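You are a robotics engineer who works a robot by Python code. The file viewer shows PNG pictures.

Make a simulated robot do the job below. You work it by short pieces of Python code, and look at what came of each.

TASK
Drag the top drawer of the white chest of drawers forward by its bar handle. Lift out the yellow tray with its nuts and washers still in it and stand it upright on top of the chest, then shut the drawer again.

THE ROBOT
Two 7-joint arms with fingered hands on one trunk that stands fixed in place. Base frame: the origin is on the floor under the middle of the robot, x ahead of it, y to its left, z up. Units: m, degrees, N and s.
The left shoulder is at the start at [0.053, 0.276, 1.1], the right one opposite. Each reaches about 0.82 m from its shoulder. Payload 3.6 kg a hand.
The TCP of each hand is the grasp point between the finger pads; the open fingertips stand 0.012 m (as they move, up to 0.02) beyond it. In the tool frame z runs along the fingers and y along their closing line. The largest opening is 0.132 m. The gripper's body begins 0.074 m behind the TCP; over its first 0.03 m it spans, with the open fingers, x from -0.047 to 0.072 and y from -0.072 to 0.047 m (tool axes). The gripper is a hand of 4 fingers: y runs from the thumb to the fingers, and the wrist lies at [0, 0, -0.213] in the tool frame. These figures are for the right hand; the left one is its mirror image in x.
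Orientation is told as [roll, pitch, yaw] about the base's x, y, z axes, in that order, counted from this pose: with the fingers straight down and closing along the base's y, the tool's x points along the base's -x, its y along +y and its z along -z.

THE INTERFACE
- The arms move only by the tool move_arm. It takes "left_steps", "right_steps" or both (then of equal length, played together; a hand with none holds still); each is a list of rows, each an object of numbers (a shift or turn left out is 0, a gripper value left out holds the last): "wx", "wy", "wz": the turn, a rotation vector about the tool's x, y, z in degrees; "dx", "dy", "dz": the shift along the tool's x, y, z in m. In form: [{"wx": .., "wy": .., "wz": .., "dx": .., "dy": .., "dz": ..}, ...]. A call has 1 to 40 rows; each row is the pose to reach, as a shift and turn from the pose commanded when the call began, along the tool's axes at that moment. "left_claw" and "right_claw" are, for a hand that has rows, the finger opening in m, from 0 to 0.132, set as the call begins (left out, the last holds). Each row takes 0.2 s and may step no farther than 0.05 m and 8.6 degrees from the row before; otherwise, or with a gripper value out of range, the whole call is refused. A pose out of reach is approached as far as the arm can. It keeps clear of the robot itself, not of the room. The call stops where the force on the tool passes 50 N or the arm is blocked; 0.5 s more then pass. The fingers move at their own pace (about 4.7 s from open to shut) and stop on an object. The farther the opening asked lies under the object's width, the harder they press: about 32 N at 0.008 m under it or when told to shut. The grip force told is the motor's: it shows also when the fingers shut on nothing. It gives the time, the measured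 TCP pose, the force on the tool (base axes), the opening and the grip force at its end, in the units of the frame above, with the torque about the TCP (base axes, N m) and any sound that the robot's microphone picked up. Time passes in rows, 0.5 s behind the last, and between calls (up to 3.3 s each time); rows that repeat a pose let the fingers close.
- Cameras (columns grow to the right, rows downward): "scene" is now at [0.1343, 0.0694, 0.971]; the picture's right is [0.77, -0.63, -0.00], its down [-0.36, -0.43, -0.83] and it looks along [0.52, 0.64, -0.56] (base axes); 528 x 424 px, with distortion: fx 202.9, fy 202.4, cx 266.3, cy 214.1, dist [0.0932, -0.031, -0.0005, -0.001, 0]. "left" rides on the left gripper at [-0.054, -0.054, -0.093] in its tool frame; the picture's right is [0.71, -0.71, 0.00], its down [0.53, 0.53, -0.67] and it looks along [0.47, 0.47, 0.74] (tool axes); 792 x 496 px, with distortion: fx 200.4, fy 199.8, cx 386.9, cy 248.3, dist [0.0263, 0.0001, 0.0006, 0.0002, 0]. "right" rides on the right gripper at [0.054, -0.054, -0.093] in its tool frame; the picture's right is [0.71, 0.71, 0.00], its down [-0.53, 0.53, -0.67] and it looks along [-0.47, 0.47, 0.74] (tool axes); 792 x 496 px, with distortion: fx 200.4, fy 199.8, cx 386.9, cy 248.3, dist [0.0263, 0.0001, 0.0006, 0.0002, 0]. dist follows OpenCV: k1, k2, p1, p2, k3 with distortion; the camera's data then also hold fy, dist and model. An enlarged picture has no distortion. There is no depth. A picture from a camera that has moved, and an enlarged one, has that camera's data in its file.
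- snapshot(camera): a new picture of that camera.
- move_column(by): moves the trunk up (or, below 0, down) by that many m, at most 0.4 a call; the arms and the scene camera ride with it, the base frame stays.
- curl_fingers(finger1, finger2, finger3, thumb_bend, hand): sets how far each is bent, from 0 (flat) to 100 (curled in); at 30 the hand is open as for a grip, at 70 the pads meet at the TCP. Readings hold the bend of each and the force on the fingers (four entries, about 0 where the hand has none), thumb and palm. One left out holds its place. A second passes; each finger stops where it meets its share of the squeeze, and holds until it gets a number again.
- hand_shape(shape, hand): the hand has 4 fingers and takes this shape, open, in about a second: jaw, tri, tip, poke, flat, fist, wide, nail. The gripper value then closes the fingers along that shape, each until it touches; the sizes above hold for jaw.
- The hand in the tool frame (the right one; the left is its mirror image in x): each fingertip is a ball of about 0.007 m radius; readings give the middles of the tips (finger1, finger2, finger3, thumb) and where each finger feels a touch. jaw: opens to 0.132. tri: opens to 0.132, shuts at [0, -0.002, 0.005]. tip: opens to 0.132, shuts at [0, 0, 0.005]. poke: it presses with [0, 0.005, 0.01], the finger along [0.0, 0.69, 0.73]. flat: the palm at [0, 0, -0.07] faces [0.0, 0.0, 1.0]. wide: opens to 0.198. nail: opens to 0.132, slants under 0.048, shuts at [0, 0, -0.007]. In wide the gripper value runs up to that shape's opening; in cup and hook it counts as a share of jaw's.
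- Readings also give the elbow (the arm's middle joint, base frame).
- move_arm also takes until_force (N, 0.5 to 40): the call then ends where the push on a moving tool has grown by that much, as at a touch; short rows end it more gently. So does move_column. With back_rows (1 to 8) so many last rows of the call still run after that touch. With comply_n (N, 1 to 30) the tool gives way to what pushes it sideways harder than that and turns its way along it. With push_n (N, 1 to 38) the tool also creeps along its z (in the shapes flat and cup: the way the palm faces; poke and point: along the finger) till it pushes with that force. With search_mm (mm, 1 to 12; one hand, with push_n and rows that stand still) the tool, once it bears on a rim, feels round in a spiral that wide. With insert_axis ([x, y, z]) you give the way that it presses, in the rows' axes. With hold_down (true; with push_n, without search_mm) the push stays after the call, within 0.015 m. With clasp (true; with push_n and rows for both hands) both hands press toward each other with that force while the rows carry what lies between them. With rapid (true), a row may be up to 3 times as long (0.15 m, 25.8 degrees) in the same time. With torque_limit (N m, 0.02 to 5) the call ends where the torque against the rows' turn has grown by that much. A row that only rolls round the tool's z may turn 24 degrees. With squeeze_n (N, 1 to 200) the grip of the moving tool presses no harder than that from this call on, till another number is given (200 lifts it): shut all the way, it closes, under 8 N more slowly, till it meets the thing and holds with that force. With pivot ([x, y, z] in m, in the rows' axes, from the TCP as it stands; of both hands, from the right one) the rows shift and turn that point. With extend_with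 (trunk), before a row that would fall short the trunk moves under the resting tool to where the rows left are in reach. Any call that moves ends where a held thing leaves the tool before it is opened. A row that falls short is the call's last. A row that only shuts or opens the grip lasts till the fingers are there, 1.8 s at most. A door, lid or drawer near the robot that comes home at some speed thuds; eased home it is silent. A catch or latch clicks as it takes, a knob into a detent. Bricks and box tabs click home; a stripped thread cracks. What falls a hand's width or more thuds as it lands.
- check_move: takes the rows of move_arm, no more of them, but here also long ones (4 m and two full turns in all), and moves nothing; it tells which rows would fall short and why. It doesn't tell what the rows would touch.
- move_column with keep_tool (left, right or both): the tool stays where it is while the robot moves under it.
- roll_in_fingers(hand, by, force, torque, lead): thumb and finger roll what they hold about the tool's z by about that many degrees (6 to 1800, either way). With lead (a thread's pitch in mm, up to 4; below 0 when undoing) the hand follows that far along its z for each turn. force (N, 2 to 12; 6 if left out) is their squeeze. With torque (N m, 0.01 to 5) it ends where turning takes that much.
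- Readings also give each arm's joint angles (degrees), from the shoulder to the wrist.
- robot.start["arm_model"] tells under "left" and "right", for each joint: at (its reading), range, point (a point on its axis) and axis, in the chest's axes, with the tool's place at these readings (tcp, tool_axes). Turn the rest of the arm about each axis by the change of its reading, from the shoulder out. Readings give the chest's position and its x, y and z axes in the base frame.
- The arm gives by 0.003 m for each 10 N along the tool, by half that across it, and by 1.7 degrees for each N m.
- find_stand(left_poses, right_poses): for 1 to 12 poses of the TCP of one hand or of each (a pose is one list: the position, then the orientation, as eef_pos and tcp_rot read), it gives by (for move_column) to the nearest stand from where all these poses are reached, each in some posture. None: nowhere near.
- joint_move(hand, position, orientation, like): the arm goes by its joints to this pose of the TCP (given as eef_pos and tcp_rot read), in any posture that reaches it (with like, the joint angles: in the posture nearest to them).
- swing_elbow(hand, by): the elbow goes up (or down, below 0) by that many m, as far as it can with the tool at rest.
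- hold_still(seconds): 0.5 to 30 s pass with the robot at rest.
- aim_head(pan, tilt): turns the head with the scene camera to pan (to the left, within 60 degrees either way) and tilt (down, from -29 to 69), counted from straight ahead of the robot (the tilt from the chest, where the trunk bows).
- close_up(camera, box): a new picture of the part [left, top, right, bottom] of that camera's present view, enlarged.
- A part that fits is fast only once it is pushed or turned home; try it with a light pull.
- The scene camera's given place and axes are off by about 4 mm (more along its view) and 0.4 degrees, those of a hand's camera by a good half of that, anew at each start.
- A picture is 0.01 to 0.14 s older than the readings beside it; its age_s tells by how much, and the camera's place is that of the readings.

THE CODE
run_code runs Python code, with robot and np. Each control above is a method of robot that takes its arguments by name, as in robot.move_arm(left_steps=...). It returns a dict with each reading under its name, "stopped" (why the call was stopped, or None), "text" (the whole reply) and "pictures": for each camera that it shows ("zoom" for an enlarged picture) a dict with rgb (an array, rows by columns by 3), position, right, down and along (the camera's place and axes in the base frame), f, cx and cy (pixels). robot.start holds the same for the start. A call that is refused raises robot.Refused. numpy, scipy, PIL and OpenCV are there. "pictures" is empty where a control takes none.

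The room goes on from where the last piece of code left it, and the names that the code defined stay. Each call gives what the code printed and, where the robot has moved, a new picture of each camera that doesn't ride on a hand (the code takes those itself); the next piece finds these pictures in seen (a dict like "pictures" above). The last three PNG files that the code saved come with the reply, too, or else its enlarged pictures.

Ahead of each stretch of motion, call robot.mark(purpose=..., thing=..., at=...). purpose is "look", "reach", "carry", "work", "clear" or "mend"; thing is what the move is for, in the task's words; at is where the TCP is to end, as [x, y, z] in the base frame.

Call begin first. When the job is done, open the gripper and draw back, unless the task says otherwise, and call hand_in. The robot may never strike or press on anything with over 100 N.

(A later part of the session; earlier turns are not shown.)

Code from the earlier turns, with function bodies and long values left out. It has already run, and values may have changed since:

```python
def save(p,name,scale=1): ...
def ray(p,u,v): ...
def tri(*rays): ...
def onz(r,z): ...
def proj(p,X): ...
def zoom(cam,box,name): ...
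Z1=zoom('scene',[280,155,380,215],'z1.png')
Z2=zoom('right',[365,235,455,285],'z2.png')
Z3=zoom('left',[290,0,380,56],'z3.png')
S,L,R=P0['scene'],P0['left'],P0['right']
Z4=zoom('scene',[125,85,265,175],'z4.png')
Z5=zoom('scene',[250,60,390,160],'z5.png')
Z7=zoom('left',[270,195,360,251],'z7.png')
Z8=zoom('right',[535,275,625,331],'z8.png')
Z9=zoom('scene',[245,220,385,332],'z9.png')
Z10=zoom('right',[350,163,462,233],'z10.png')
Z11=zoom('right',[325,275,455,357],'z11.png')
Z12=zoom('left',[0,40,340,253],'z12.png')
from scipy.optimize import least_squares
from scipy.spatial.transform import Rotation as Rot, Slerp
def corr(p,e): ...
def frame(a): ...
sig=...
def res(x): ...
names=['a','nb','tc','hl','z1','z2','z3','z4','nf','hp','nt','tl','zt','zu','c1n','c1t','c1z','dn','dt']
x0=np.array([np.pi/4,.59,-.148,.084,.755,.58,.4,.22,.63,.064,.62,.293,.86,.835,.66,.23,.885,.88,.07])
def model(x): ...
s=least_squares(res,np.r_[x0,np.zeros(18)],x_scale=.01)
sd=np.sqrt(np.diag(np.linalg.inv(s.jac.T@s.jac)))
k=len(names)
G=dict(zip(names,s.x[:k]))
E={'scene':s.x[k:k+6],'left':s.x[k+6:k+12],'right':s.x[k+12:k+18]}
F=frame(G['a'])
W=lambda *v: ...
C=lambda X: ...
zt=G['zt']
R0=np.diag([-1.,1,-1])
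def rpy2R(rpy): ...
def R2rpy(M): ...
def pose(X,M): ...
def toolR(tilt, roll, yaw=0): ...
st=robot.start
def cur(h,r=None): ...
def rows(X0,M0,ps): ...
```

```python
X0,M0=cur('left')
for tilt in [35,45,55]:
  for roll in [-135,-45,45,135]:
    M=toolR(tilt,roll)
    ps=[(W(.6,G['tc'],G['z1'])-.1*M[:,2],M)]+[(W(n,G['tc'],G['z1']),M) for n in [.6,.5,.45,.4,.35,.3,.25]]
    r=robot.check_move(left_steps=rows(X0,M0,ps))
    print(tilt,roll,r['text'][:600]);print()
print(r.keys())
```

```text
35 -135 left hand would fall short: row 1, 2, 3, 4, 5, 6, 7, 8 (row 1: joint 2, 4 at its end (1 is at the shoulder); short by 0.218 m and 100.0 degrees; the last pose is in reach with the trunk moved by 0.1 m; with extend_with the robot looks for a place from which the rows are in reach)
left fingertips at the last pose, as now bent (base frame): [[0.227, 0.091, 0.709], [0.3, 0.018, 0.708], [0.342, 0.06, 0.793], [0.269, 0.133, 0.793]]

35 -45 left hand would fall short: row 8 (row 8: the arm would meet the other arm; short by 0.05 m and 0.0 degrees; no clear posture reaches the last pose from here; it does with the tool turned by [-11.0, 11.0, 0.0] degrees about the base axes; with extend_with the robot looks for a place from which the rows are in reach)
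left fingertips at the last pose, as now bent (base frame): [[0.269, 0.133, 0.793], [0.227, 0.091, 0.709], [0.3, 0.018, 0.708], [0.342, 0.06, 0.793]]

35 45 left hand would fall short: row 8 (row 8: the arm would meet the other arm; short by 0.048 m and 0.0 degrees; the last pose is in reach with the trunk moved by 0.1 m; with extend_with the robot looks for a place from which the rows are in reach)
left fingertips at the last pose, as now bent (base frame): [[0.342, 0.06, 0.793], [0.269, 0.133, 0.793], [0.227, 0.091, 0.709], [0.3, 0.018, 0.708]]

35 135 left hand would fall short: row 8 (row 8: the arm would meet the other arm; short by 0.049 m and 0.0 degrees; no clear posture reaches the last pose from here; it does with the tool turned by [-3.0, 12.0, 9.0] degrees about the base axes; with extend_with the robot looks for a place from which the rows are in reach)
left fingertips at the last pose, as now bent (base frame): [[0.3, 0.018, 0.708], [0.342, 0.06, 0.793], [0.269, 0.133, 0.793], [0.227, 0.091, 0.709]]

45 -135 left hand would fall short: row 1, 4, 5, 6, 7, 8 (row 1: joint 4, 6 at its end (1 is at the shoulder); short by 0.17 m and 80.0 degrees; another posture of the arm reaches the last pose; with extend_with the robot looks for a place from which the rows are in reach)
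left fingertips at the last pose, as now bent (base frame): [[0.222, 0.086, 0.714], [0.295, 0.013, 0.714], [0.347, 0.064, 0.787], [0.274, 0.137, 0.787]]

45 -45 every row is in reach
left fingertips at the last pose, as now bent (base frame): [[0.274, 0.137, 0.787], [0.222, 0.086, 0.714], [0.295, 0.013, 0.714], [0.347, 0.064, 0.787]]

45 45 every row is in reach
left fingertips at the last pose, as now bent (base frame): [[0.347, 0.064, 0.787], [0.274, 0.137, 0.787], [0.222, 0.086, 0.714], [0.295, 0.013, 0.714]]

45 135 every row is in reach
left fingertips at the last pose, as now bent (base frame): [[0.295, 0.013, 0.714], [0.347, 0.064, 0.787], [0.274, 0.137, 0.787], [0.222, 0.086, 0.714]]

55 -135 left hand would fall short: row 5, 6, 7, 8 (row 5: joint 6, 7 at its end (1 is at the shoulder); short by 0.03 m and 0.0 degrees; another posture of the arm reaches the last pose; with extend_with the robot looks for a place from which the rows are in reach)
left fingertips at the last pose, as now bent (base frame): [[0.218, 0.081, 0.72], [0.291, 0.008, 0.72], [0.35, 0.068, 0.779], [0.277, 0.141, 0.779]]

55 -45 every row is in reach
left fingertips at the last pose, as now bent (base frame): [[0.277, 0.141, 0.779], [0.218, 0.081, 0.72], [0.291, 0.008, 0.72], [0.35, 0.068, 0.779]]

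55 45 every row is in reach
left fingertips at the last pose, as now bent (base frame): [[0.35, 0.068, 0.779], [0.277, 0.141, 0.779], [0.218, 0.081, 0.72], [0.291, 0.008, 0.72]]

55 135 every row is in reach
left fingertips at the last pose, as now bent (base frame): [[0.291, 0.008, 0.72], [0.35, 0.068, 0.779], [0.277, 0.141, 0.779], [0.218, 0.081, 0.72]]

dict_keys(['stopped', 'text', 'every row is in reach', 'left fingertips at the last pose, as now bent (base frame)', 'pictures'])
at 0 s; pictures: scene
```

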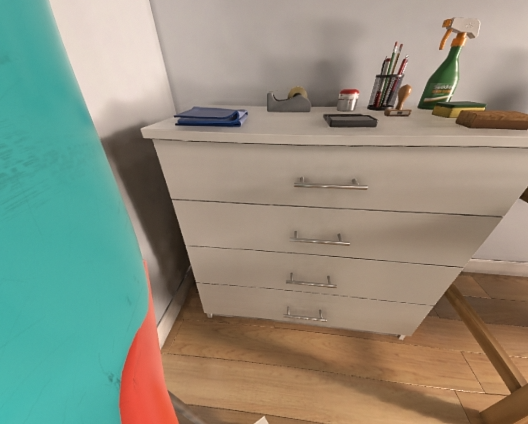

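```python
AM=st['arm_model']
def fk(h,q,r=None):
    r=r or st; m=AM[h]; A=np.array(r['chest axes']).T; c=np.array(r['chest position'])
    T=np.eye(4); pts=[];axs=[]
    for i in range(7):
        p=np.array(m['point'][i]); a=np.array(m['axis'][i]); a=a/np.linalg.norm(a)
        pts.append(c+A@(T[:3,:3]@p+T[:3,3])); axs.append(A@T[:3,:3]@a)
        Q=Rot.from_rotvec(a*np.radians(q[i]-m['at'][i])).as_matrix()
        U=np.eye(4);U[:3,:3]=Q;U[:3,3]=p-Q@p; T=T@U
    X=c+A@(T[:3,:3]@np.array(m['tcp'])+T[:3,3]); M=A@T[:3,:3]@np.array(m['tool_axes']).T
    return X,M,np.array(pts),np.array(axs)
def ik(h,q,X,M,r=None):
    q=np.array(q,float); rg=np.array(AM[h]['range'])
    for it in range(80):
        x,m,p,a=fk(h,q,r)
        e=np.r_[X-x,.3*Rot.from_matrix(M@m.T).as_rotvec()]
        if np.linalg.norm(e)<2e-4: break
        J=np.vstack([np.cross(a,x-p).T,.3*a.T])
        q=np.clip(q+np.degrees(J.T@np.linalg.solve(J@J.T+1e-4*np.eye(6),e)).clip(-5,5),rg[:,0],rg[:,1])
    return q,np.linalg.norm(e),p
print(fk('left',st['left_joint angles'])[:2])
from scipy.interpolate import PchipInterpolator
def ease(s,a=.25):
    # trapezoid speed profile
    v=1/(1-a)
    return np.where(s<a,v*s*s/(2*a),np.where(s>1-a,1-v*(1-s)**2/(2*a),v*(s-a/2)))
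def bez(P,s):
    P=[np.array(p,float) for p in P]
    while len(P)>1: P=[(1-s)*a+s*b for a,b in zip(P[:-1],P[1:])]
    return P[0]
def path(ctrl,Ma,Mb,n,rs=(0,1)):
    sl=Slerp([0,1],Rot.from_matrix([Ma,Mb]))
    ss=np.linspace(0,1,300); pp=np.array([bez(ctrl,s) for s in ss]); al=np.r_[0,np.cumsum(np.linalg.norm(np.diff(pp,axis=0),axis=1))]; al/=al[-1]
    out=[]
    for e in ease(np.arange(1,n+1)/n):
        out.append((bez(ctrl,np.interp(e,al,ss)),sl(np.clip((e-rs[0])/(rs[1]-rs[0]),0,1)).as_matrix()))
    return out
def steps(X0,M0,ps):
    a=[(X0,M0)]+ps
    return max(np.linalg.norm(p[0]-q[0]) for p,q in zip(a[:-1],a[1:])),max(np.degrees(Rot.from_matrix(p[1].T@q[1]).magnitude()) for p,q in zip(a[:-1],a[1:]))
bar=W(G['nb'],G['tc'],G['z1'])
for roll in [-45,135]:
    M=toolR(42,roll); pre=bar-.06*M[:,2]
    ps=path([X0,bar-.22*M[:,2],pre],M0,M,20,(0,.92)); print(roll,steps(X0,M0,ps))
    ps+=[(W(n,G['tc'],G['z1']),M) for n in np.arange(.6,.26,-.04)]
    q=st['left_joint angles']
    for i,(X,m) in enumerate(ps):
        q,e,p=ik('left',q,X,m)
        if i%2==0: print(C(X).round(3),q.round(),round(e,4),'elbow',C(p[3]).round(2))
```

```text
(array([0.2866, 0.3851, 1.1385]), array([[-1.0001, -0.001 ,  0.0016],
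       [-0.001 ,  1.    , -0.0008],
       [-0.0016, -0.0008, -1.0001]]))
-45 (np.float64(0.029065578852818026), np.float64(7.2110308466985735))
[0.475 0.068 1.133] [ 93. 103. -47. 119. -52. 114. -40.] 0.0001 elbow [0.47 0.33 1.21]
[0.472 0.053 1.116] [ 92. 103. -48. 123. -55. 109. -33.] 0.0 elbow [0.47 0.33 1.21]
[0.467 0.022 1.082] [ 91. 101. -50. 131. -62. 100. -18.] 0.0001 elbow [0.48 0.32 1.21]
[ 0.464 -0.016  1.038] [ 89.  95. -54. 139. -75.  93.   5.] 0.0 elbow [0.5  0.29 1.2 ]
[ 0.464 -0.052  0.992] [ 87.  84. -60. 143. -93.  93.  29.] 0.0 elbow [0.53 0.24 1.18]
[ 0.469 -0.085  0.945] [  83.   72.  -68.  143. -111.   99.   51.] 0.0 elbow [0.54 0.18 1.14]
[ 0.482 -0.115  0.897] [  79.   60.  -76.  137. -126.  106.   67.] 0.0 elbow [0.55 0.13 1.1 ]
[ 0.505 -0.137  0.848] [  74.   52.  -82.  126. -138.  109.   78.] 0.0001 elbow [0.54 0.09 1.06]
[ 0.532 -0.147  0.812] [  71.   48.  -84.  117. -145.  108.   84.] 0.0 elbow [0.53 0.08 1.03]
[ 0.548 -0.148  0.795] [  70.   48.  -85.  113. -147.  104.   83.] 0.0002 elbow [0.53 0.09 1.03]
[ 0.6   -0.148  0.753] [  66.   49.  -87.  102. -151.   93.   78.] 0.0 elbow [0.53 0.1  1.01]
[ 0.52  -0.148  0.753] [  65.   43.  -88.  111. -151.  105.   86.] 0.0001 elbow [0.52 0.08 0.99]
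[ 0.44  -0.148  0.753] [  68.   33.  -92.  116. -146.  115.   98.] 0.0002 elbow [0.49 0.03 0.98]
[ 0.36  -0.148  0.753] [  80.   19. -104.  116. -130.  115.  119.] 0.0002 elbow [ 0.45 -0.05  1.01]
[ 0.28  -0.148  0.753] [  85.    4. -106.  112. -117.  115.  132.] 0.0002 elbow [ 0.38 -0.11  1.02]
135 (np.float64(0.029065578852818026), np.float64(7.216383070088881))
[0.475 0.068 1.133] [ 93. 102. -47. 119. -52. 115. -40.] 0.0001 elbow [0.47 0.32 1.21]
[0.472 0.053 1.116] [ 93.  98. -48. 122. -55. 114. -41.] 0.0 elbow [0.49 0.31 1.21]
[0.467 0.022 1.082] [ 92.  90. -50. 127. -62. 113. -42.] 0.0 elbow [0.51 0.27 1.2 ]
[ 0.464 -0.016  1.038] [ 90.  79. -55. 130. -73. 114. -45.] 0.0 elbow [0.53 0.21 1.18]
[ 0.464 -0.052  0.992] [ 88.  68. -61. 131. -85. 115. -50.] 0.0002 elbow [0.54 0.15 1.16]
[ 0.469 -0.085  0.945] [ 87.  59. -71. 130. -99. 115. -58.] 0.0002 elbow [0.54 0.11 1.14]
[ 0.482 -0.115  0.897] [  85.   53.  -80.  126. -114.  113.  -69.] 0.0 elbow [0.54 0.08 1.11]
[ 0.505 -0.137  0.848] [  84.   49.  -91.  121. -127.  107.  -79.] 0.0002 elbow [0.53 0.06 1.1 ]
[ 0.532 -0.147  0.812] [  83.   48.  -98.  117. -137.  100.  -87.] 0.0 elbow [0.53 0.06 1.08]
[ 0.548 -0.148  0.795] [  81.   48.  -99.  113. -139.   97.  -88.] 0.0002 elbow [0.53 0.06 1.08]
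[ 0.6   -0.148  0.753] [  77.   49. -101.  102. -144.   87.  -93.] 0.0 elbow [0.53 0.08 1.05]
[ 0.52  -0.148  0.753] [  76.   42. -101.  111. -143.   99.  -84.] 0.0 elbow [0.52 0.05 1.04]
[ 0.44  -0.148  0.753] [  75.   33. -100.  116. -140.  110.  -75.] 0.0 elbow [0.5  0.01 1.01]
[ 0.36  -0.148  0.753] [  80.   19. -104.  116. -130.  115.  -61.] 0.0002 elbow [ 0.45 -0.05  1.01]
[ 0.28  -0.148  0.753] [  85.    4. -106.  112. -117.  115.  -48.] 0.0002 elbow [ 0.38 -0.11  1.02]
at 0 s; pictures: none, as the robot has not moved
```

```python
Mh=toolR(43,135); pre=bar-.05*Mh[:,2]
ps=path([X0,bar-.22*Mh[:,2],pre],M0,Mh,20,(0,.92))
r=robot.check_move(left_steps=rows(X0,M0,ps+[(W(n,G['tc'],G['z1']),Mh) for n in np.arange(.6,.26,-.04)]))
print(r['text'])
def show(r,h='left'):
    print('t',r['time'],'stopped',r['stopped'],'C',C(r[h+'_eef_pos']),'rot',r[h+'_tcp_rot'],'F(chest)',C(r[h+'_ft_force']).round(1))
    print('\n'.join(l for l in r['text'].split('\n') if not l.startswith('right' if h=='left' else 'left')))
if 'every row is in reach' in r['text']:
    robot.mark(purpose='reach',thing='bar handle of the top drawer',at=[float(v) for v in bar])
    r=robot.move_arm(left_steps=rows(X0,M0,ps),left_claw=.055); cmdL=ps[-1]; last=r
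    show(r)
    L1=robot.snapshot(camera='left')['pictures']['left']; save(L1,'l1.png',2)
```

```text
left hand would fall short: row 13, 14, 15, 16, 17, 18, 19, 20, 21, 22, 23, 24, 25, 26, 27, 28, 29 (row 13: the arm would meet the other arm; short by 0.03 m and 7.0 degrees; another posture of the arm reaches the last pose; with extend_with the robot looks for a place from which the rows are in reach)
left fingertips at the last pose, as now bent (base frame): [[0.317, 0.035, 0.712], [0.367, 0.084, 0.788], [0.294, 0.157, 0.788], [0.244, 0.108, 0.713]]
at 0 s; pictures: scene
```

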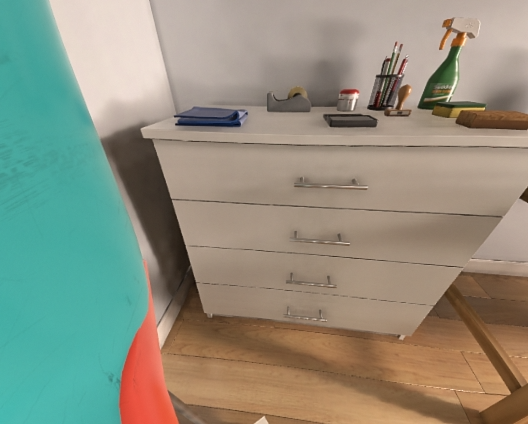

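```python
for tilt in [43,45]:
  for roll in [135,-45]:
    Mh=toolR(tilt,roll); pre=bar-.05*Mh[:,2]
    ps=path([X0,W(.5,0.0,.95),bar-.11*Mh[:,2],pre],M0,Mh,20,(0,.95))
    r=robot.check_move(left_steps=rows(X0,M0,ps+[(W(n,G['tc'],G['z1']),Mh) for n in np.arange(.6,.26,-.02)]))
    print(tilt,roll,r['text'].split('\n')[0])
```

```text
43 135 every row is in reach
43 -45 every row is in reach
45 135 every row is in reach
45 -45 every row is in reach
at 0 s; pictures: scene
```

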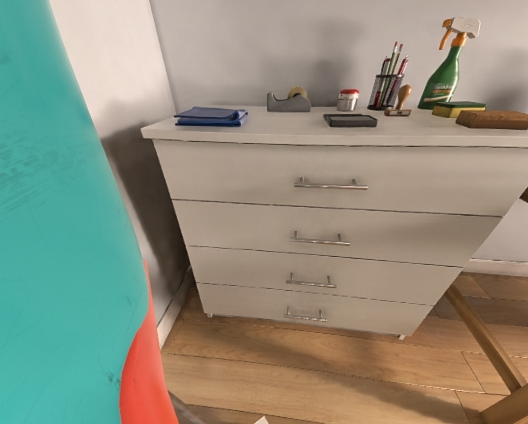

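```python
Mh=toolR(43,135); pre=bar-.05*Mh[:,2]
ps=path([X0,W(.5,0.0,.95),bar-.11*Mh[:,2],pre],M0,Mh,20,(0,.95))
for X,M in ps[8::2]:
    print(C(X).round(3),'cam',C(X+M@[-.054,-.054,-.093]).round(3))
robot.mark(purpose='reach',thing='bar handle of the top drawer',at=[float(v) for v in bar])
r=robot.move_arm(left_steps=rows(X0,M0,ps),left_claw=.055); cmdL=ps[-1]; last=r
show(r)
L1=robot.snapshot(camera='left')['pictures']['left']; save(L1,'l1.png',2)
```

```text
[ 0.498 -0.016  0.974] cam [ 0.421 -0.089  1.033]
[ 0.505 -0.049  0.929] cam [ 0.411 -0.108  0.973]
[ 0.514 -0.083  0.884] cam [ 0.406 -0.125  0.915]
[ 0.527 -0.118  0.841] cam [ 0.41  -0.138  0.859]
[ 0.543 -0.142  0.806] cam [ 0.423 -0.143  0.815]
[ 0.556 -0.148  0.789] cam [ 0.436 -0.148  0.797]
t 5.2 stopped None C [ 0.5589 -0.1486  0.7887] rot [36.9, 31.2, -79.4] F(chest) [-0.9  0.2  0.9]
time: 5.2
left_eef_pos: [0.5003, 0.29, 0.7887]
left_tcp_rot: [36.9, 31.2, -79.4]
left_ft_force: [-0.8, -0.5, 0.9]
left_moment: [-0.02, -0.01, 0.02]
left_gripper_width: 0.0535
left_gripper_force: 0.2
left_shape: jaw
left_bend: [53.0, 53.0, 53.0, 54.0]
left_finger forces: [0.0, 0.0, 0.0, 0.0, 0.0, 0.1]
left_fingertips: [[-0.0338, 0.0002, 0.0051], [-0.0004, 0.0343, 0.0056], [0.0338, 0.0003, 0.0054], [-0.0002, -0.0342, 0.0063]]
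left_joint angles: [83.9, 48.6, -102.7, 111.6, -137.2, 92.6, -88.1]
left_elbow: [0.3334, 0.4216, 1.0856]
left joints allow a turn about the tool's z of: [110.0, -290.0]
trunk travel left (down, up): [-0.358, 0.318]
chest position: [0.0129, -0.002, 1.0807]
chest axes: [[0.9982, 0.0002, -0.0597], [-0.0002, 1.0, -0.0001], [0.0597, 0.0001, 0.9982]]
head pan, tilt: [50.7, 34.1]
at 5 s; pictures: scene, l1.png
```

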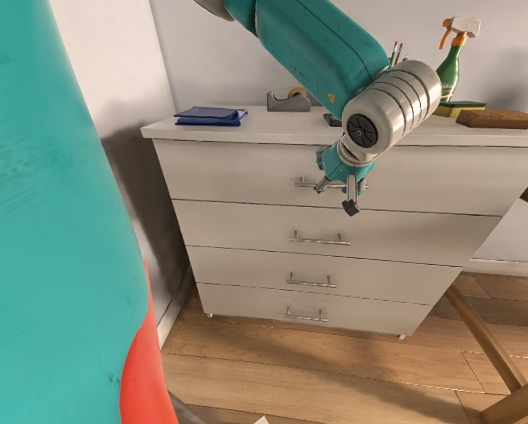

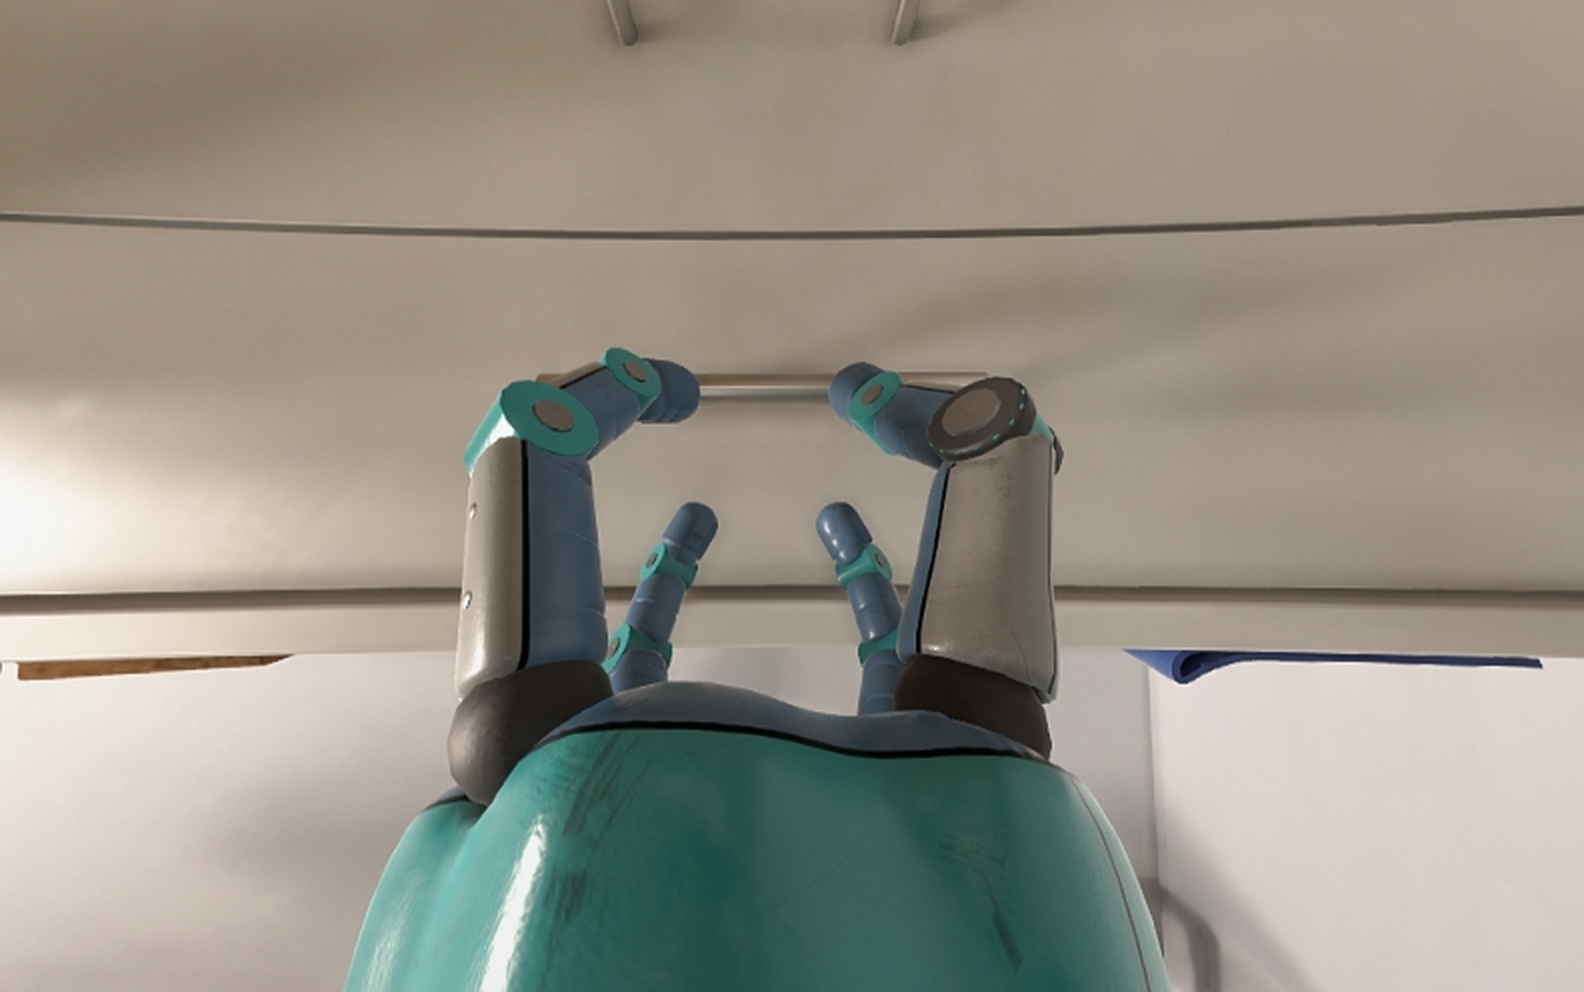

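```python
Z13=zoom('left',[250,140,520,310],'z13.png')
pz=corr(Z13,E['left'])
print(proj(pz,[W(G['nb'],G['tc']+s_*G['hl'],G['z1']) for s_ in (-1,0,1)]))
print('top edge',proj(pz,[W(G['nt'],G['tc'],G['zu']),W(G['nt'],G['tc'],G['zt'])]))
print(proj(corr(L1,E['left']),[W(G['nt'],G['tc'],G['zu']),W(G['nt'],G['tc'],G['zt']),W(G['nf'],G['tc']-G['hp'],G['z2']),W(G['nf'],G['tc']+G['hp'],G['z2'])])*2)
```

```text
z13.png (498, 792, 3) {'position': array([0.416 , 0.2049, 0.7952]), 'right': array([-0.7085,  0.7057,  0.0033]), 'down': array([0.0165, 0.0119, 0.9998]), 'along': array([ 0.7055,  0.7084, -0.0201]), 'f': 588.7, 'cx': 401.4, 'cy': 316.9, 'age_s': 0.102}
[[ 81.0095 169.6313]
 [401.015  168.7681]
 [720.5025 167.9063]]
top edge [[401.8422 479.4903]
 [402.0511 546.8662]]
[[774.1078 607.2401]
 [774.2575 653.434 ]
 [637.6794  43.9172]
 [907.0472  43.4504]]
at 5 s; pictures: z13.png
```

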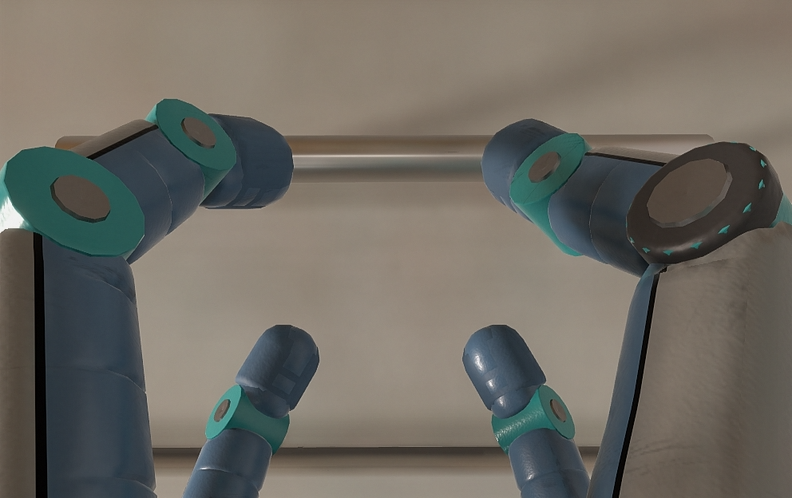

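```python
bar=W(.592,-.150,.752)
grip=bar+.007*Mh[:,2]
ps=path([cmdL[0],grip],Mh,Mh,6)
r=robot.move_arm(left_steps=rows(*cmdL,ps)); cmdL=ps[-1]; last=r
print(r['stopped'],C(r['left_eef_pos']),C(r['left_ft_force']),r['left_finger forces'])
if r['stopped'] is None and np.linalg.norm(r['left_ft_force'])<5:
    r=robot.move_arm(left_steps=[{}],left_claw=0.0); last=r
    show(r)
L2=robot.snapshot(camera='left')['pictures']['left']; save(L2,'l2.png',2)
```

```text
None [ 0.5976 -0.1504  0.7493] [-0.2121  0.0707  0.7   ] [0.1, 0.0, 0.0, 0.0, 0.1, 0.1]
t 9.1 stopped None C [ 0.6004 -0.1486  0.7457] rot [36.6, 31.3, -79.4] F(chest) [ 3.9 -0.1 -5.5]
time: 9.1
left_eef_pos: [0.5297, 0.3193, 0.7457]
left_tcp_rot: [36.6, 31.3, -79.4]
left_ft_force: [2.8, 2.7, -5.5]
left_mean force: [0.63, 0.49, -1.01]
left_moment: [-0.01, -0.07, 0.01]
left_gripper_width: 0.0092
left_gripper_force: 0.0
left_shape: jaw
left_bend: [72.0, 71.0, 72.0, 67.0]
left_finger forces: [0.1, 0.0, 0.0, 0.0, 0.0, 0.1]
left_fingertips: [[-0.0035, -0.0002, 0.0022], [0.0006, 0.0057, 0.0029], [0.0047, 0.0003, 0.0038], [-0.0001, -0.0073, 0.0016]]
left_joint angles: [79.9, 47.9, -105.2, 102.0, -141.2, 84.4, -90.9]
left_elbow: [0.3298, 0.4228, 1.0628]
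left joints allow a turn about the tool's z of: [100.0, -290.0]
trunk travel left (down, up): [-0.358, 0.318]
chest position: [0.0152, 0.0012, 1.0803]
chest axes: [[0.9981, 0.0, -0.061], [0.0, 1.0, -0.0008], [0.061, 0.0008, 0.9981]]
head pan, tilt: [50.7, 34.1]
at 9 s; pictures: scene, l2.png
```

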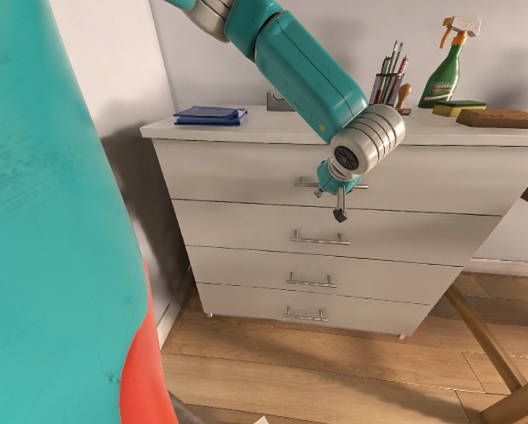

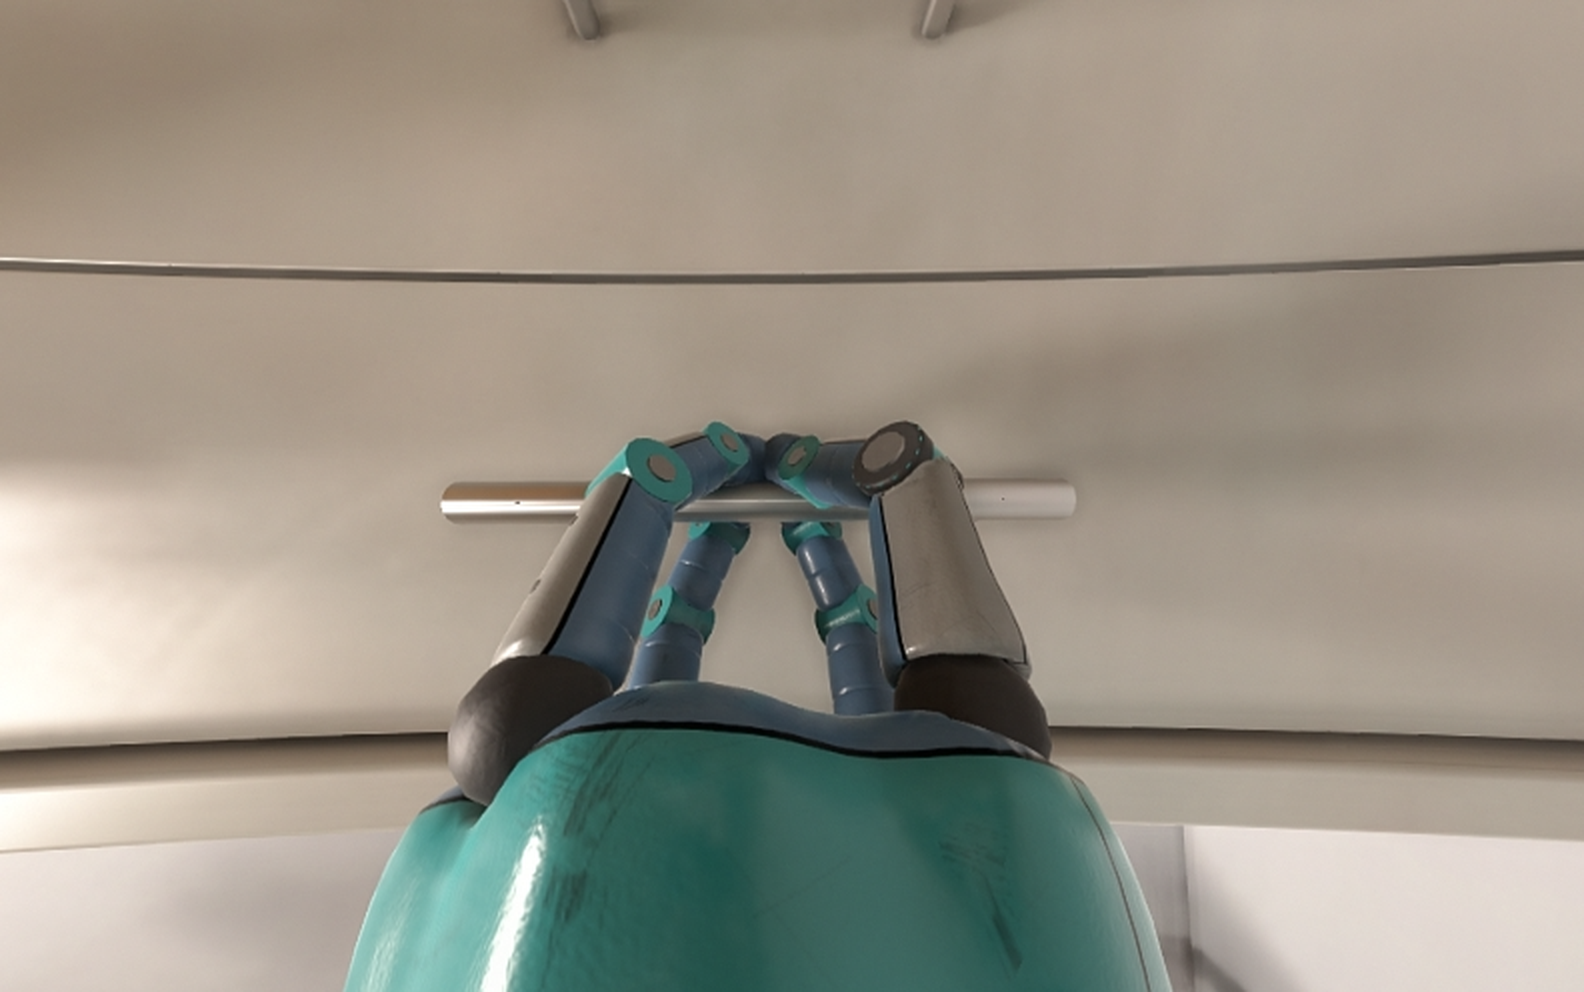

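```python
end=grip+W(-.23,0,0)
ps=path([cmdL[0],end],Mh,Mh,18)
robot.mark(purpose='work',thing='top drawer of the white chest of drawers',at=[float(v) for v in end])
r=robot.move_arm(left_steps=rows(*cmdL,ps),comply_n=12); cmdL=ps[-1]; last=r
show(r)
L3=robot.snapshot(camera='left')['pictures']['left']; save(L3,'l3.png',1)
R3=robot.snapshot(camera='right')['pictures']['right']; save(R3,'r3.png',2)
```

```text
t 13.1 stopped None C [ 0.3713 -0.1485  0.7451] rot [36.9, 31.3, -79.3] F(chest) [ 4.9  2.5 -7.4]
time: 13.1
left_eef_pos: [0.3676, 0.1575, 0.7451]
left_tcp_rot: [36.9, 31.3, -79.3]
left_ft_force: [1.7, 5.3, -7.4]
left_moment: [-0.02, -0.09, 0.0]
left_gripper_width: 0.0087
left_gripper_force: 31.9
left_shape: jaw
left_bend: [72.0, 71.0, 72.0, 67.0]
left_finger forces: [0.0, 0.0, 0.0, 0.0, 0.0, 0.0]
left_fingertips: [[-0.003, 0.0002, 0.003], [-0.0004, 0.0046, 0.0045], [0.0047, 0.0003, 0.0038], [-0.0001, -0.0073, 0.0016]]
left_joint angles: [76.4, 21.7, -101.2, 115.8, -133.0, 115.6, -64.8]
left_elbow: [0.3512, 0.2964, 0.9971]
left joints allow a turn about the tool's z of: [110.0, -230.0]
trunk travel left (down, up): [-0.358, 0.318]
chest position: [0.0148, 0.0012, 1.0804]
chest axes: [[0.9982, -0.0001, -0.0606], [0.0, 1.0, -0.0007], [0.0606, 0.0007, 0.9982]]
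head pan, tilt: [50.7, 34.1]
at 13 s; pictures: scene, l3.png, r3.png
```

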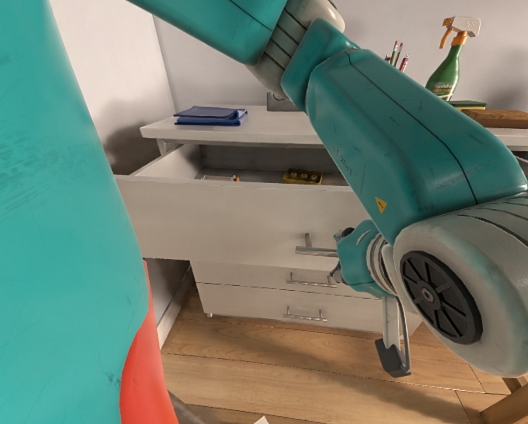

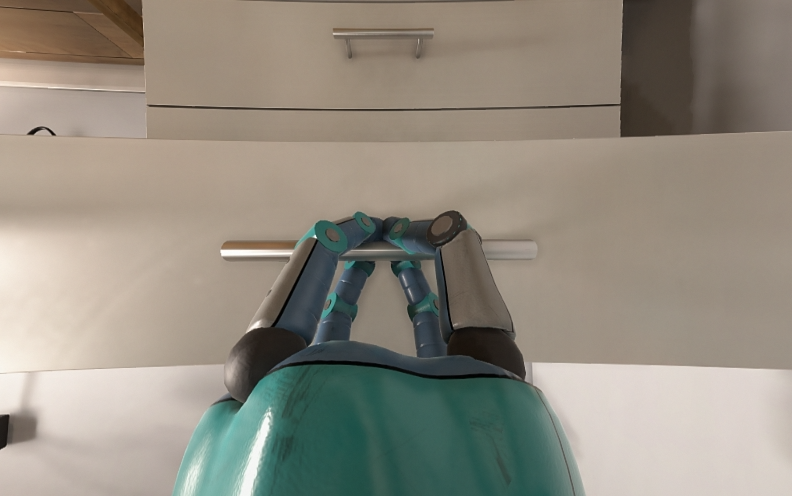

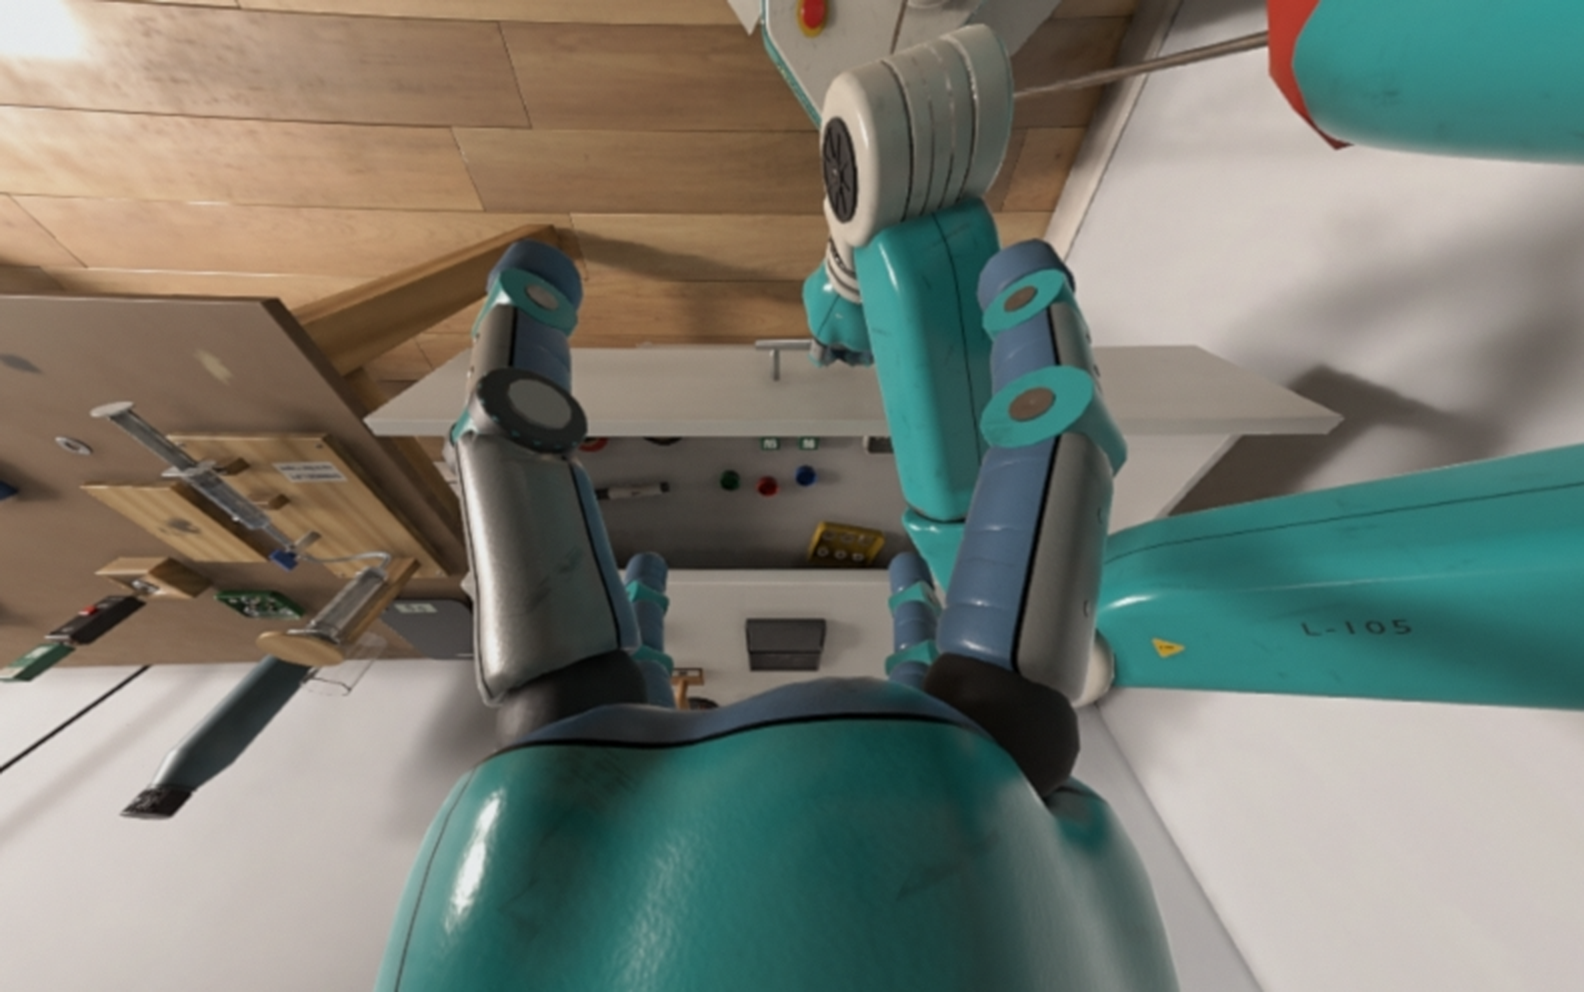

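```python
Z14=zoom('scene',[262,140,350,205],'z14.png')
Z15=zoom('right',[385,248,461,296],'z15.png')
```

```text
z14.png (425, 528, 3) {'position': array([0.1354, 0.0699, 0.9698]), 'right': array([ 0.7738, -0.6334, -0.001 ]), 'down': array([-0.3563, -0.4339, -0.8275]), 'along': array([ 0.5237,  0.6407, -0.5614]), 'f': 1232.7, 'cx': 26.1, 'cy': 462.5, 'age_s': 0.096}
z15.png (498, 792, 3) {'position': array([ 0.2986, -0.004 ,  1.1555]), 'right': array([-0.7084,  0.7058,  0.0014]), 'down': array([0.5266, 0.5272, 0.667 ]), 'along': array([ 0.47  ,  0.4732, -0.7451]), 'f': 2078.0, 'cx': 22.9, 'cy': 3.1, 'age_s': 0.089}
at 13 s; pictures: z14.png, z15.png
```

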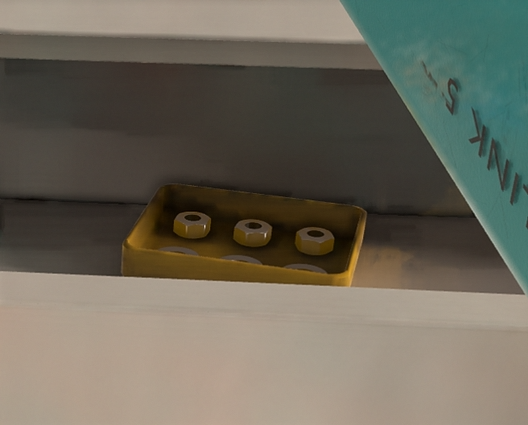

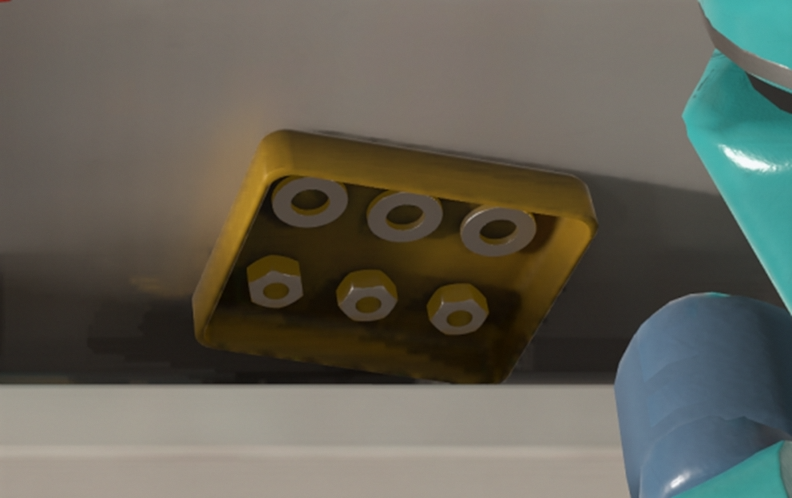

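```python
a,b=corr(Z14,E['scene']),corr(Z15,E['right'])
for nm,p,q in [('nutL',(192,218),(458,318)),('nutM',(253,226),(367,304)),('nutR',(315,234),(275,290)),('FL',(120,246),(603,220)),('FR',(351,276),(262,165)),('BR',(368,207),(190,345)),('BL',(164,182),(500,392))]:
    X,e=tri(ray(a,*p),ray(b,*q)); print(nm,C(X),e)
def onn(r_,n):
    o,d=C(r_[0]),C(r_[1]); return o+d*(n-o[0])/d[0]
c3=corr(R3,E['right'])
print('front top', onn(ray(c3,1343/2,417/2),G['nf']-.23),onn(ray(c3,365/2,419/2),G['nf']-.23),'bottom',onn(ray(c3,1196/2,345/2),G['nf']-.23))
r=robot.check_move(left_steps=rows(*cmdL,[(cmdL[0]+W(-d,0,0),Mh) for d in np.arange(.01,.17,.01)]))
print(r['text'])
```

```text
nutL [ 0.755  -0.0686  0.7113] [0.0007, 0.0007]
nutM [ 0.7477 -0.0999  0.7114] [0.0007, 0.0007]
nutR [ 0.7408 -0.1311  0.7113] [0.0008, 0.0008]
FL [ 0.6963 -0.0328  0.7201] [0.0008, 0.0008]
FR [ 0.6723 -0.1408  0.7203] [0.0017, 0.0017]
BR [ 0.7592 -0.1587  0.7195] [0.0007, 0.0007]
BL [ 0.7823 -0.0525  0.7204] [0.0001, 0.0001]
front top [0.4024 0.2789 0.8384] [ 0.4024 -0.5758  0.8419] bottom [0.4024 0.2817 0.6748]
left hand would fall short: row 14, 15, 16 (row 14: the arm would meet the robot's body; short by 0.007 m and 0.0 degrees; no clear posture reaches the last pose from here; it does with the tool turned by [-2.0, 13.0, 8.0] degrees about the base axes; with extend_with the robot looks for a place from which the rows are in reach)
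left fingertips at the last pose, as now bent (base frame): [[0.255, 0.04, 0.745], [0.259, 0.042, 0.749], [0.253, 0.047, 0.749], [0.247, 0.042, 0.745]]
at 13 s; pictures: scene
```

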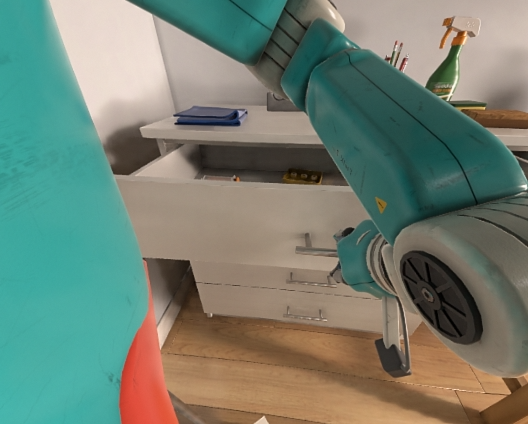

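```python
s_,l_,r_=corr(S,E['scene']),corr(L,E['left']),corr(R,E['right'])
for uv in [(1128,245),(1185,435)]:
    X,e=tri(ray(s_,289/2,520/2),ray(r_,1340/2,147/2),ray(l_,uv[0]/2,uv[1]/2)); print(C(X),e)
X,e=tri(ray(s_,289/2,520/2),ray(r_,1340/2,147/2)); print(C(X),e)
X,e=tri(ray(l_,932/2,86/2),ray(r_,873/2,126/2)); print('wire foot',C(X),e)
X,e=tri(ray(l_,845/2,120/2),ray(r_,866/2,205/2)); print('base corner',C(X),e)
for uv in [(1126,280),(1150,360),(1185,435)]:
    print([C(onz(ray(l_,uv[0]/2,uv[1]/2),z)).round(3) for z in (.67,.84,.95)])
for tl in [48,52,56,60]:
    ps=[]
    for d in np.arange(.01,.181,.01):
        M=toolR(43+(tl-43)*min(1,d/.1),135); ps.append((bar+W(-.23-d,0,0)+.007*M[:,2],M))
    r=robot.check_move(left_steps=rows(*cmdL,ps)); print(tl,r['text'].split('\n')[0])
```

```text
[0.2225 0.0534 0.8833] [0.0144, 0.009, 0.0058]
[0.2104 0.077  0.9262] [0.0602, 0.0396, 0.0991]
[0.2202 0.044  0.8894] [0.0113, 0.0113]
wire foot [ 0.2094 -0.053   0.2505] [0.0007, 0.0007]
base corner [ 0.3298 -0.0167  0.0878] [0.0009, 0.0009]
[array([0.04 , 0.136, 0.67 ]), array([0.173, 0.093, 0.84 ]), array([0.259, 0.065, 0.95 ])]
[array([-0.053,  0.238,  0.67 ]), array([0.109, 0.164, 0.84 ]), array([0.213, 0.116, 0.95 ])]
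[array([-0.185,  0.363,  0.67 ]), array([0.017, 0.251, 0.84 ]), array([0.148, 0.178, 0.95 ])]
48 left hand would fall short: row 17, 18 (row 17: the arm would meet the robot's body; short by 0.012 m and 0.0 degrees; no clear posture reaches the last pose from here; it does with the tool turned by [-2.0, 13.0, 7.0] degrees about the base axes; with extend_with the robot looks for a place from which the rows are in reach)
52 left hand would fall short: row 18 (row 18: the arm would meet the robot's body; short by 0.011 m and 0.0 degrees; no clear posture reaches the last pose from here; it does with the tool turned by [-2.0, 13.0, 7.0] degrees about the base axes; with extend_with the robot looks for a place from which the rows are in reach)
56 every row is in reach
60 every row is in reach
at 13 s; pictures: scene
```

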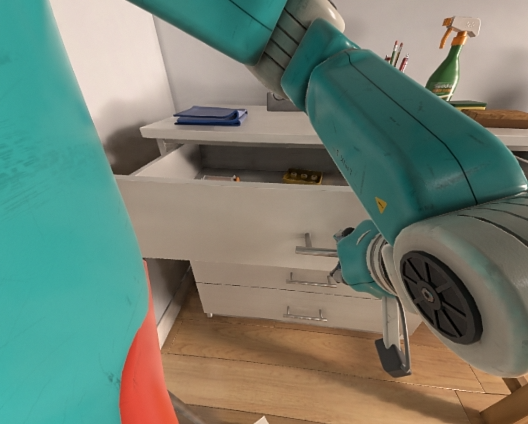

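```python
bar=W(.592,-.149,.753)
for tl in [52,56,60]:
  for D in [.12,.14,.16]:
    ps=[]
    for d in np.arange(.01,D+.001,.01):
        M=toolR(43+(tl-43)*min(1,d/.12),135); ps.append((bar+W(-.23-d,0,0)+.011*M[:,2],M))
    X=ps[-1][0]; k=len(ps)
    ps+=[(X-.015*M[:,2],M),(X-.025*M[:,2]+[0,0,.01],M),(X-.025*M[:,2]+[0,0,.05],toolR(tl+6,135)),(X-.025*M[:,2]+[0,0,.1],toolR(tl+14,135)),(X+[0,0,.16],toolR(tl+20,135))]
    r=robot.check_move(left_steps=rows(*cmdL,ps)); print(tl,D,k,r['text'].split('\n')[0])
```

```text
52 0.12 12 left hand would fall short: row 15, 16, 17 (row 15: the arm would meet the other arm; short by 0.01 m and 2.0 degrees; the last pose is in reach with the trunk moved by -0.05 m; with extend_with the robot looks for a place from which the rows are in reach)
52 0.14 14 left hand would fall short: row 17, 18, 19 (row 17: the arm would meet the other arm; short by 0.039 m and 6.0 degrees; another posture of the arm reaches the last pose; with extend_with the robot looks for a place from which the rows are in reach)
52 0.16 16 left hand would fall short: row 18, 19, 20, 21 (row 18: the arm would meet the robot's body; short by 0.018 m and 0.0 degrees; another posture of the arm reaches the last pose; with extend_with the robot looks for a place from which the rows are in reach)
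56 0.12 12 left hand would fall short: row 16, 17 (row 16: the arm would meet the other arm; short by 0.045 m and 7.0 degrees; the last pose is in reach with the trunk moved by -0.05 m; with extend_with the robot looks for a place from which the rows are in reach)
56 0.14 14 left hand would fall short: row 18, 19 (row 18: the arm would meet the other arm; short by 0.047 m and 7.0 degrees; the last pose is in reach with the trunk moved by -0.05 m; with extend_with the robot looks for a place from which the rows are in reach)
56 0.16 16 left hand would fall short: row 19, 20, 21 (row 19: the arm would meet the other arm; short by 0.02 m and 3.0 degrees; the last pose is in reach with the trunk moved by -0.05 m; with extend_with the robot looks for a place from which the rows are in reach)
60 0.12 12 left hand would fall short: row 16, 17 (row 16: the arm would meet the other arm; short by 0.05 m and 8.0 degrees; the last pose is in reach with the trunk moved by -0.05 m; with extend_with the robot looks for a place from which the rows are in reach)
60 0.14 14 left hand would fall short: row 18, 19 (row 18: the arm would meet the other arm; short by 0.047 m and 8.0 degrees; the last pose is in reach with the trunk moved by -0.05 m; with extend_with the robot looks for a place from which the rows are in reach)
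60 0.16 16 left hand would fall short: row 20, 21 (row 20: the arm would meet the other arm; short by 0.047 m and 8.0 degrees; the last pose is in reach with the trunk moved by -0.05 m; with extend_with the robot looks for a place from which the rows are in reach)
at 13 s; pictures: scene
```

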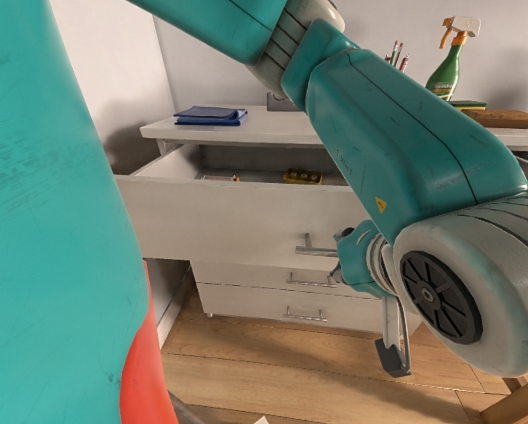

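```python
ps=[]
for d in np.arange(.01,.161,.01):
    M=toolR(43+(55-43)*min(1,d/.12),135); ps.append((bar+W(-.23-d,0,0)+min(.011,.007+d*.1)*M[:,2],M))
robot.mark(purpose='work',thing='top drawer of the white chest of drawers',at=[float(v) for v in ps[-1][0]])
r=robot.move_arm(left_steps=rows(*cmdL,ps),until_force=14); last=r
show(r)
L4=robot.snapshot(camera='left')['pictures']['left']; save(L4,'l4.png',1)
R4=robot.snapshot(camera='right')['pictures']['right']; save(R4,'r4.png',2)
```

```text
t 19.2 stopped stopped in row 14 (left hand): the force on the tool changed by as much as was asked; the commanded pose now lies on the row's line, as far along as the tool got C [ 0.2467 -0.1489  0.743 ] rot [26.5, 24.2, -84.0] F(chest) [ 2.4  2.5 -2.7]
time: 19.2
left_eef_pos: [0.2797, 0.0691, 0.743]
left_tcp_rot: [26.5, 24.2, -84.0]
left_ft_force: [-0.1, 3.5, -2.7]
left_moment: [-0.01, -0.05, 0.02]
left_gripper_width: 0.0085
left_gripper_force: 31.9
left_shape: jaw
left_bend: [72.0, 71.0, 72.0, 67.0]
left_finger forces: [0.0, 0.0, 0.1, 0.0, 0.0, 0.1]
left_fingertips: [[-0.003, 0.0002, 0.003], [-0.0004, 0.0046, 0.0045], [0.0047, 0.0003, 0.0038], [-0.0002, -0.0061, 0.001]]
left_joint angles: [86.9, 5.2, -103.0, 114.8, -113.6, 104.4, -47.5]
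left_elbow: [0.3484, 0.1962, 1.0297]
left joints allow a turn about the tool's z of: [0.0, -220.0]
trunk travel left (down, up): [-0.358, 0.318]
chest position: [0.0146, 0.0005, 1.0803]
chest axes: [[0.9982, -0.0001, -0.0599], [0.0, 1.0, -0.0006], [0.0599, 0.0006, 0.9982]]
head pan, tilt: [50.7, 34.1]
stopped in row 14 (left hand): the force on the tool changed by as much as was asked; the commanded pose now lies on the row's line, as far along as the tool got
at 19 s; pictures: scene, l4.png, r4.png
```

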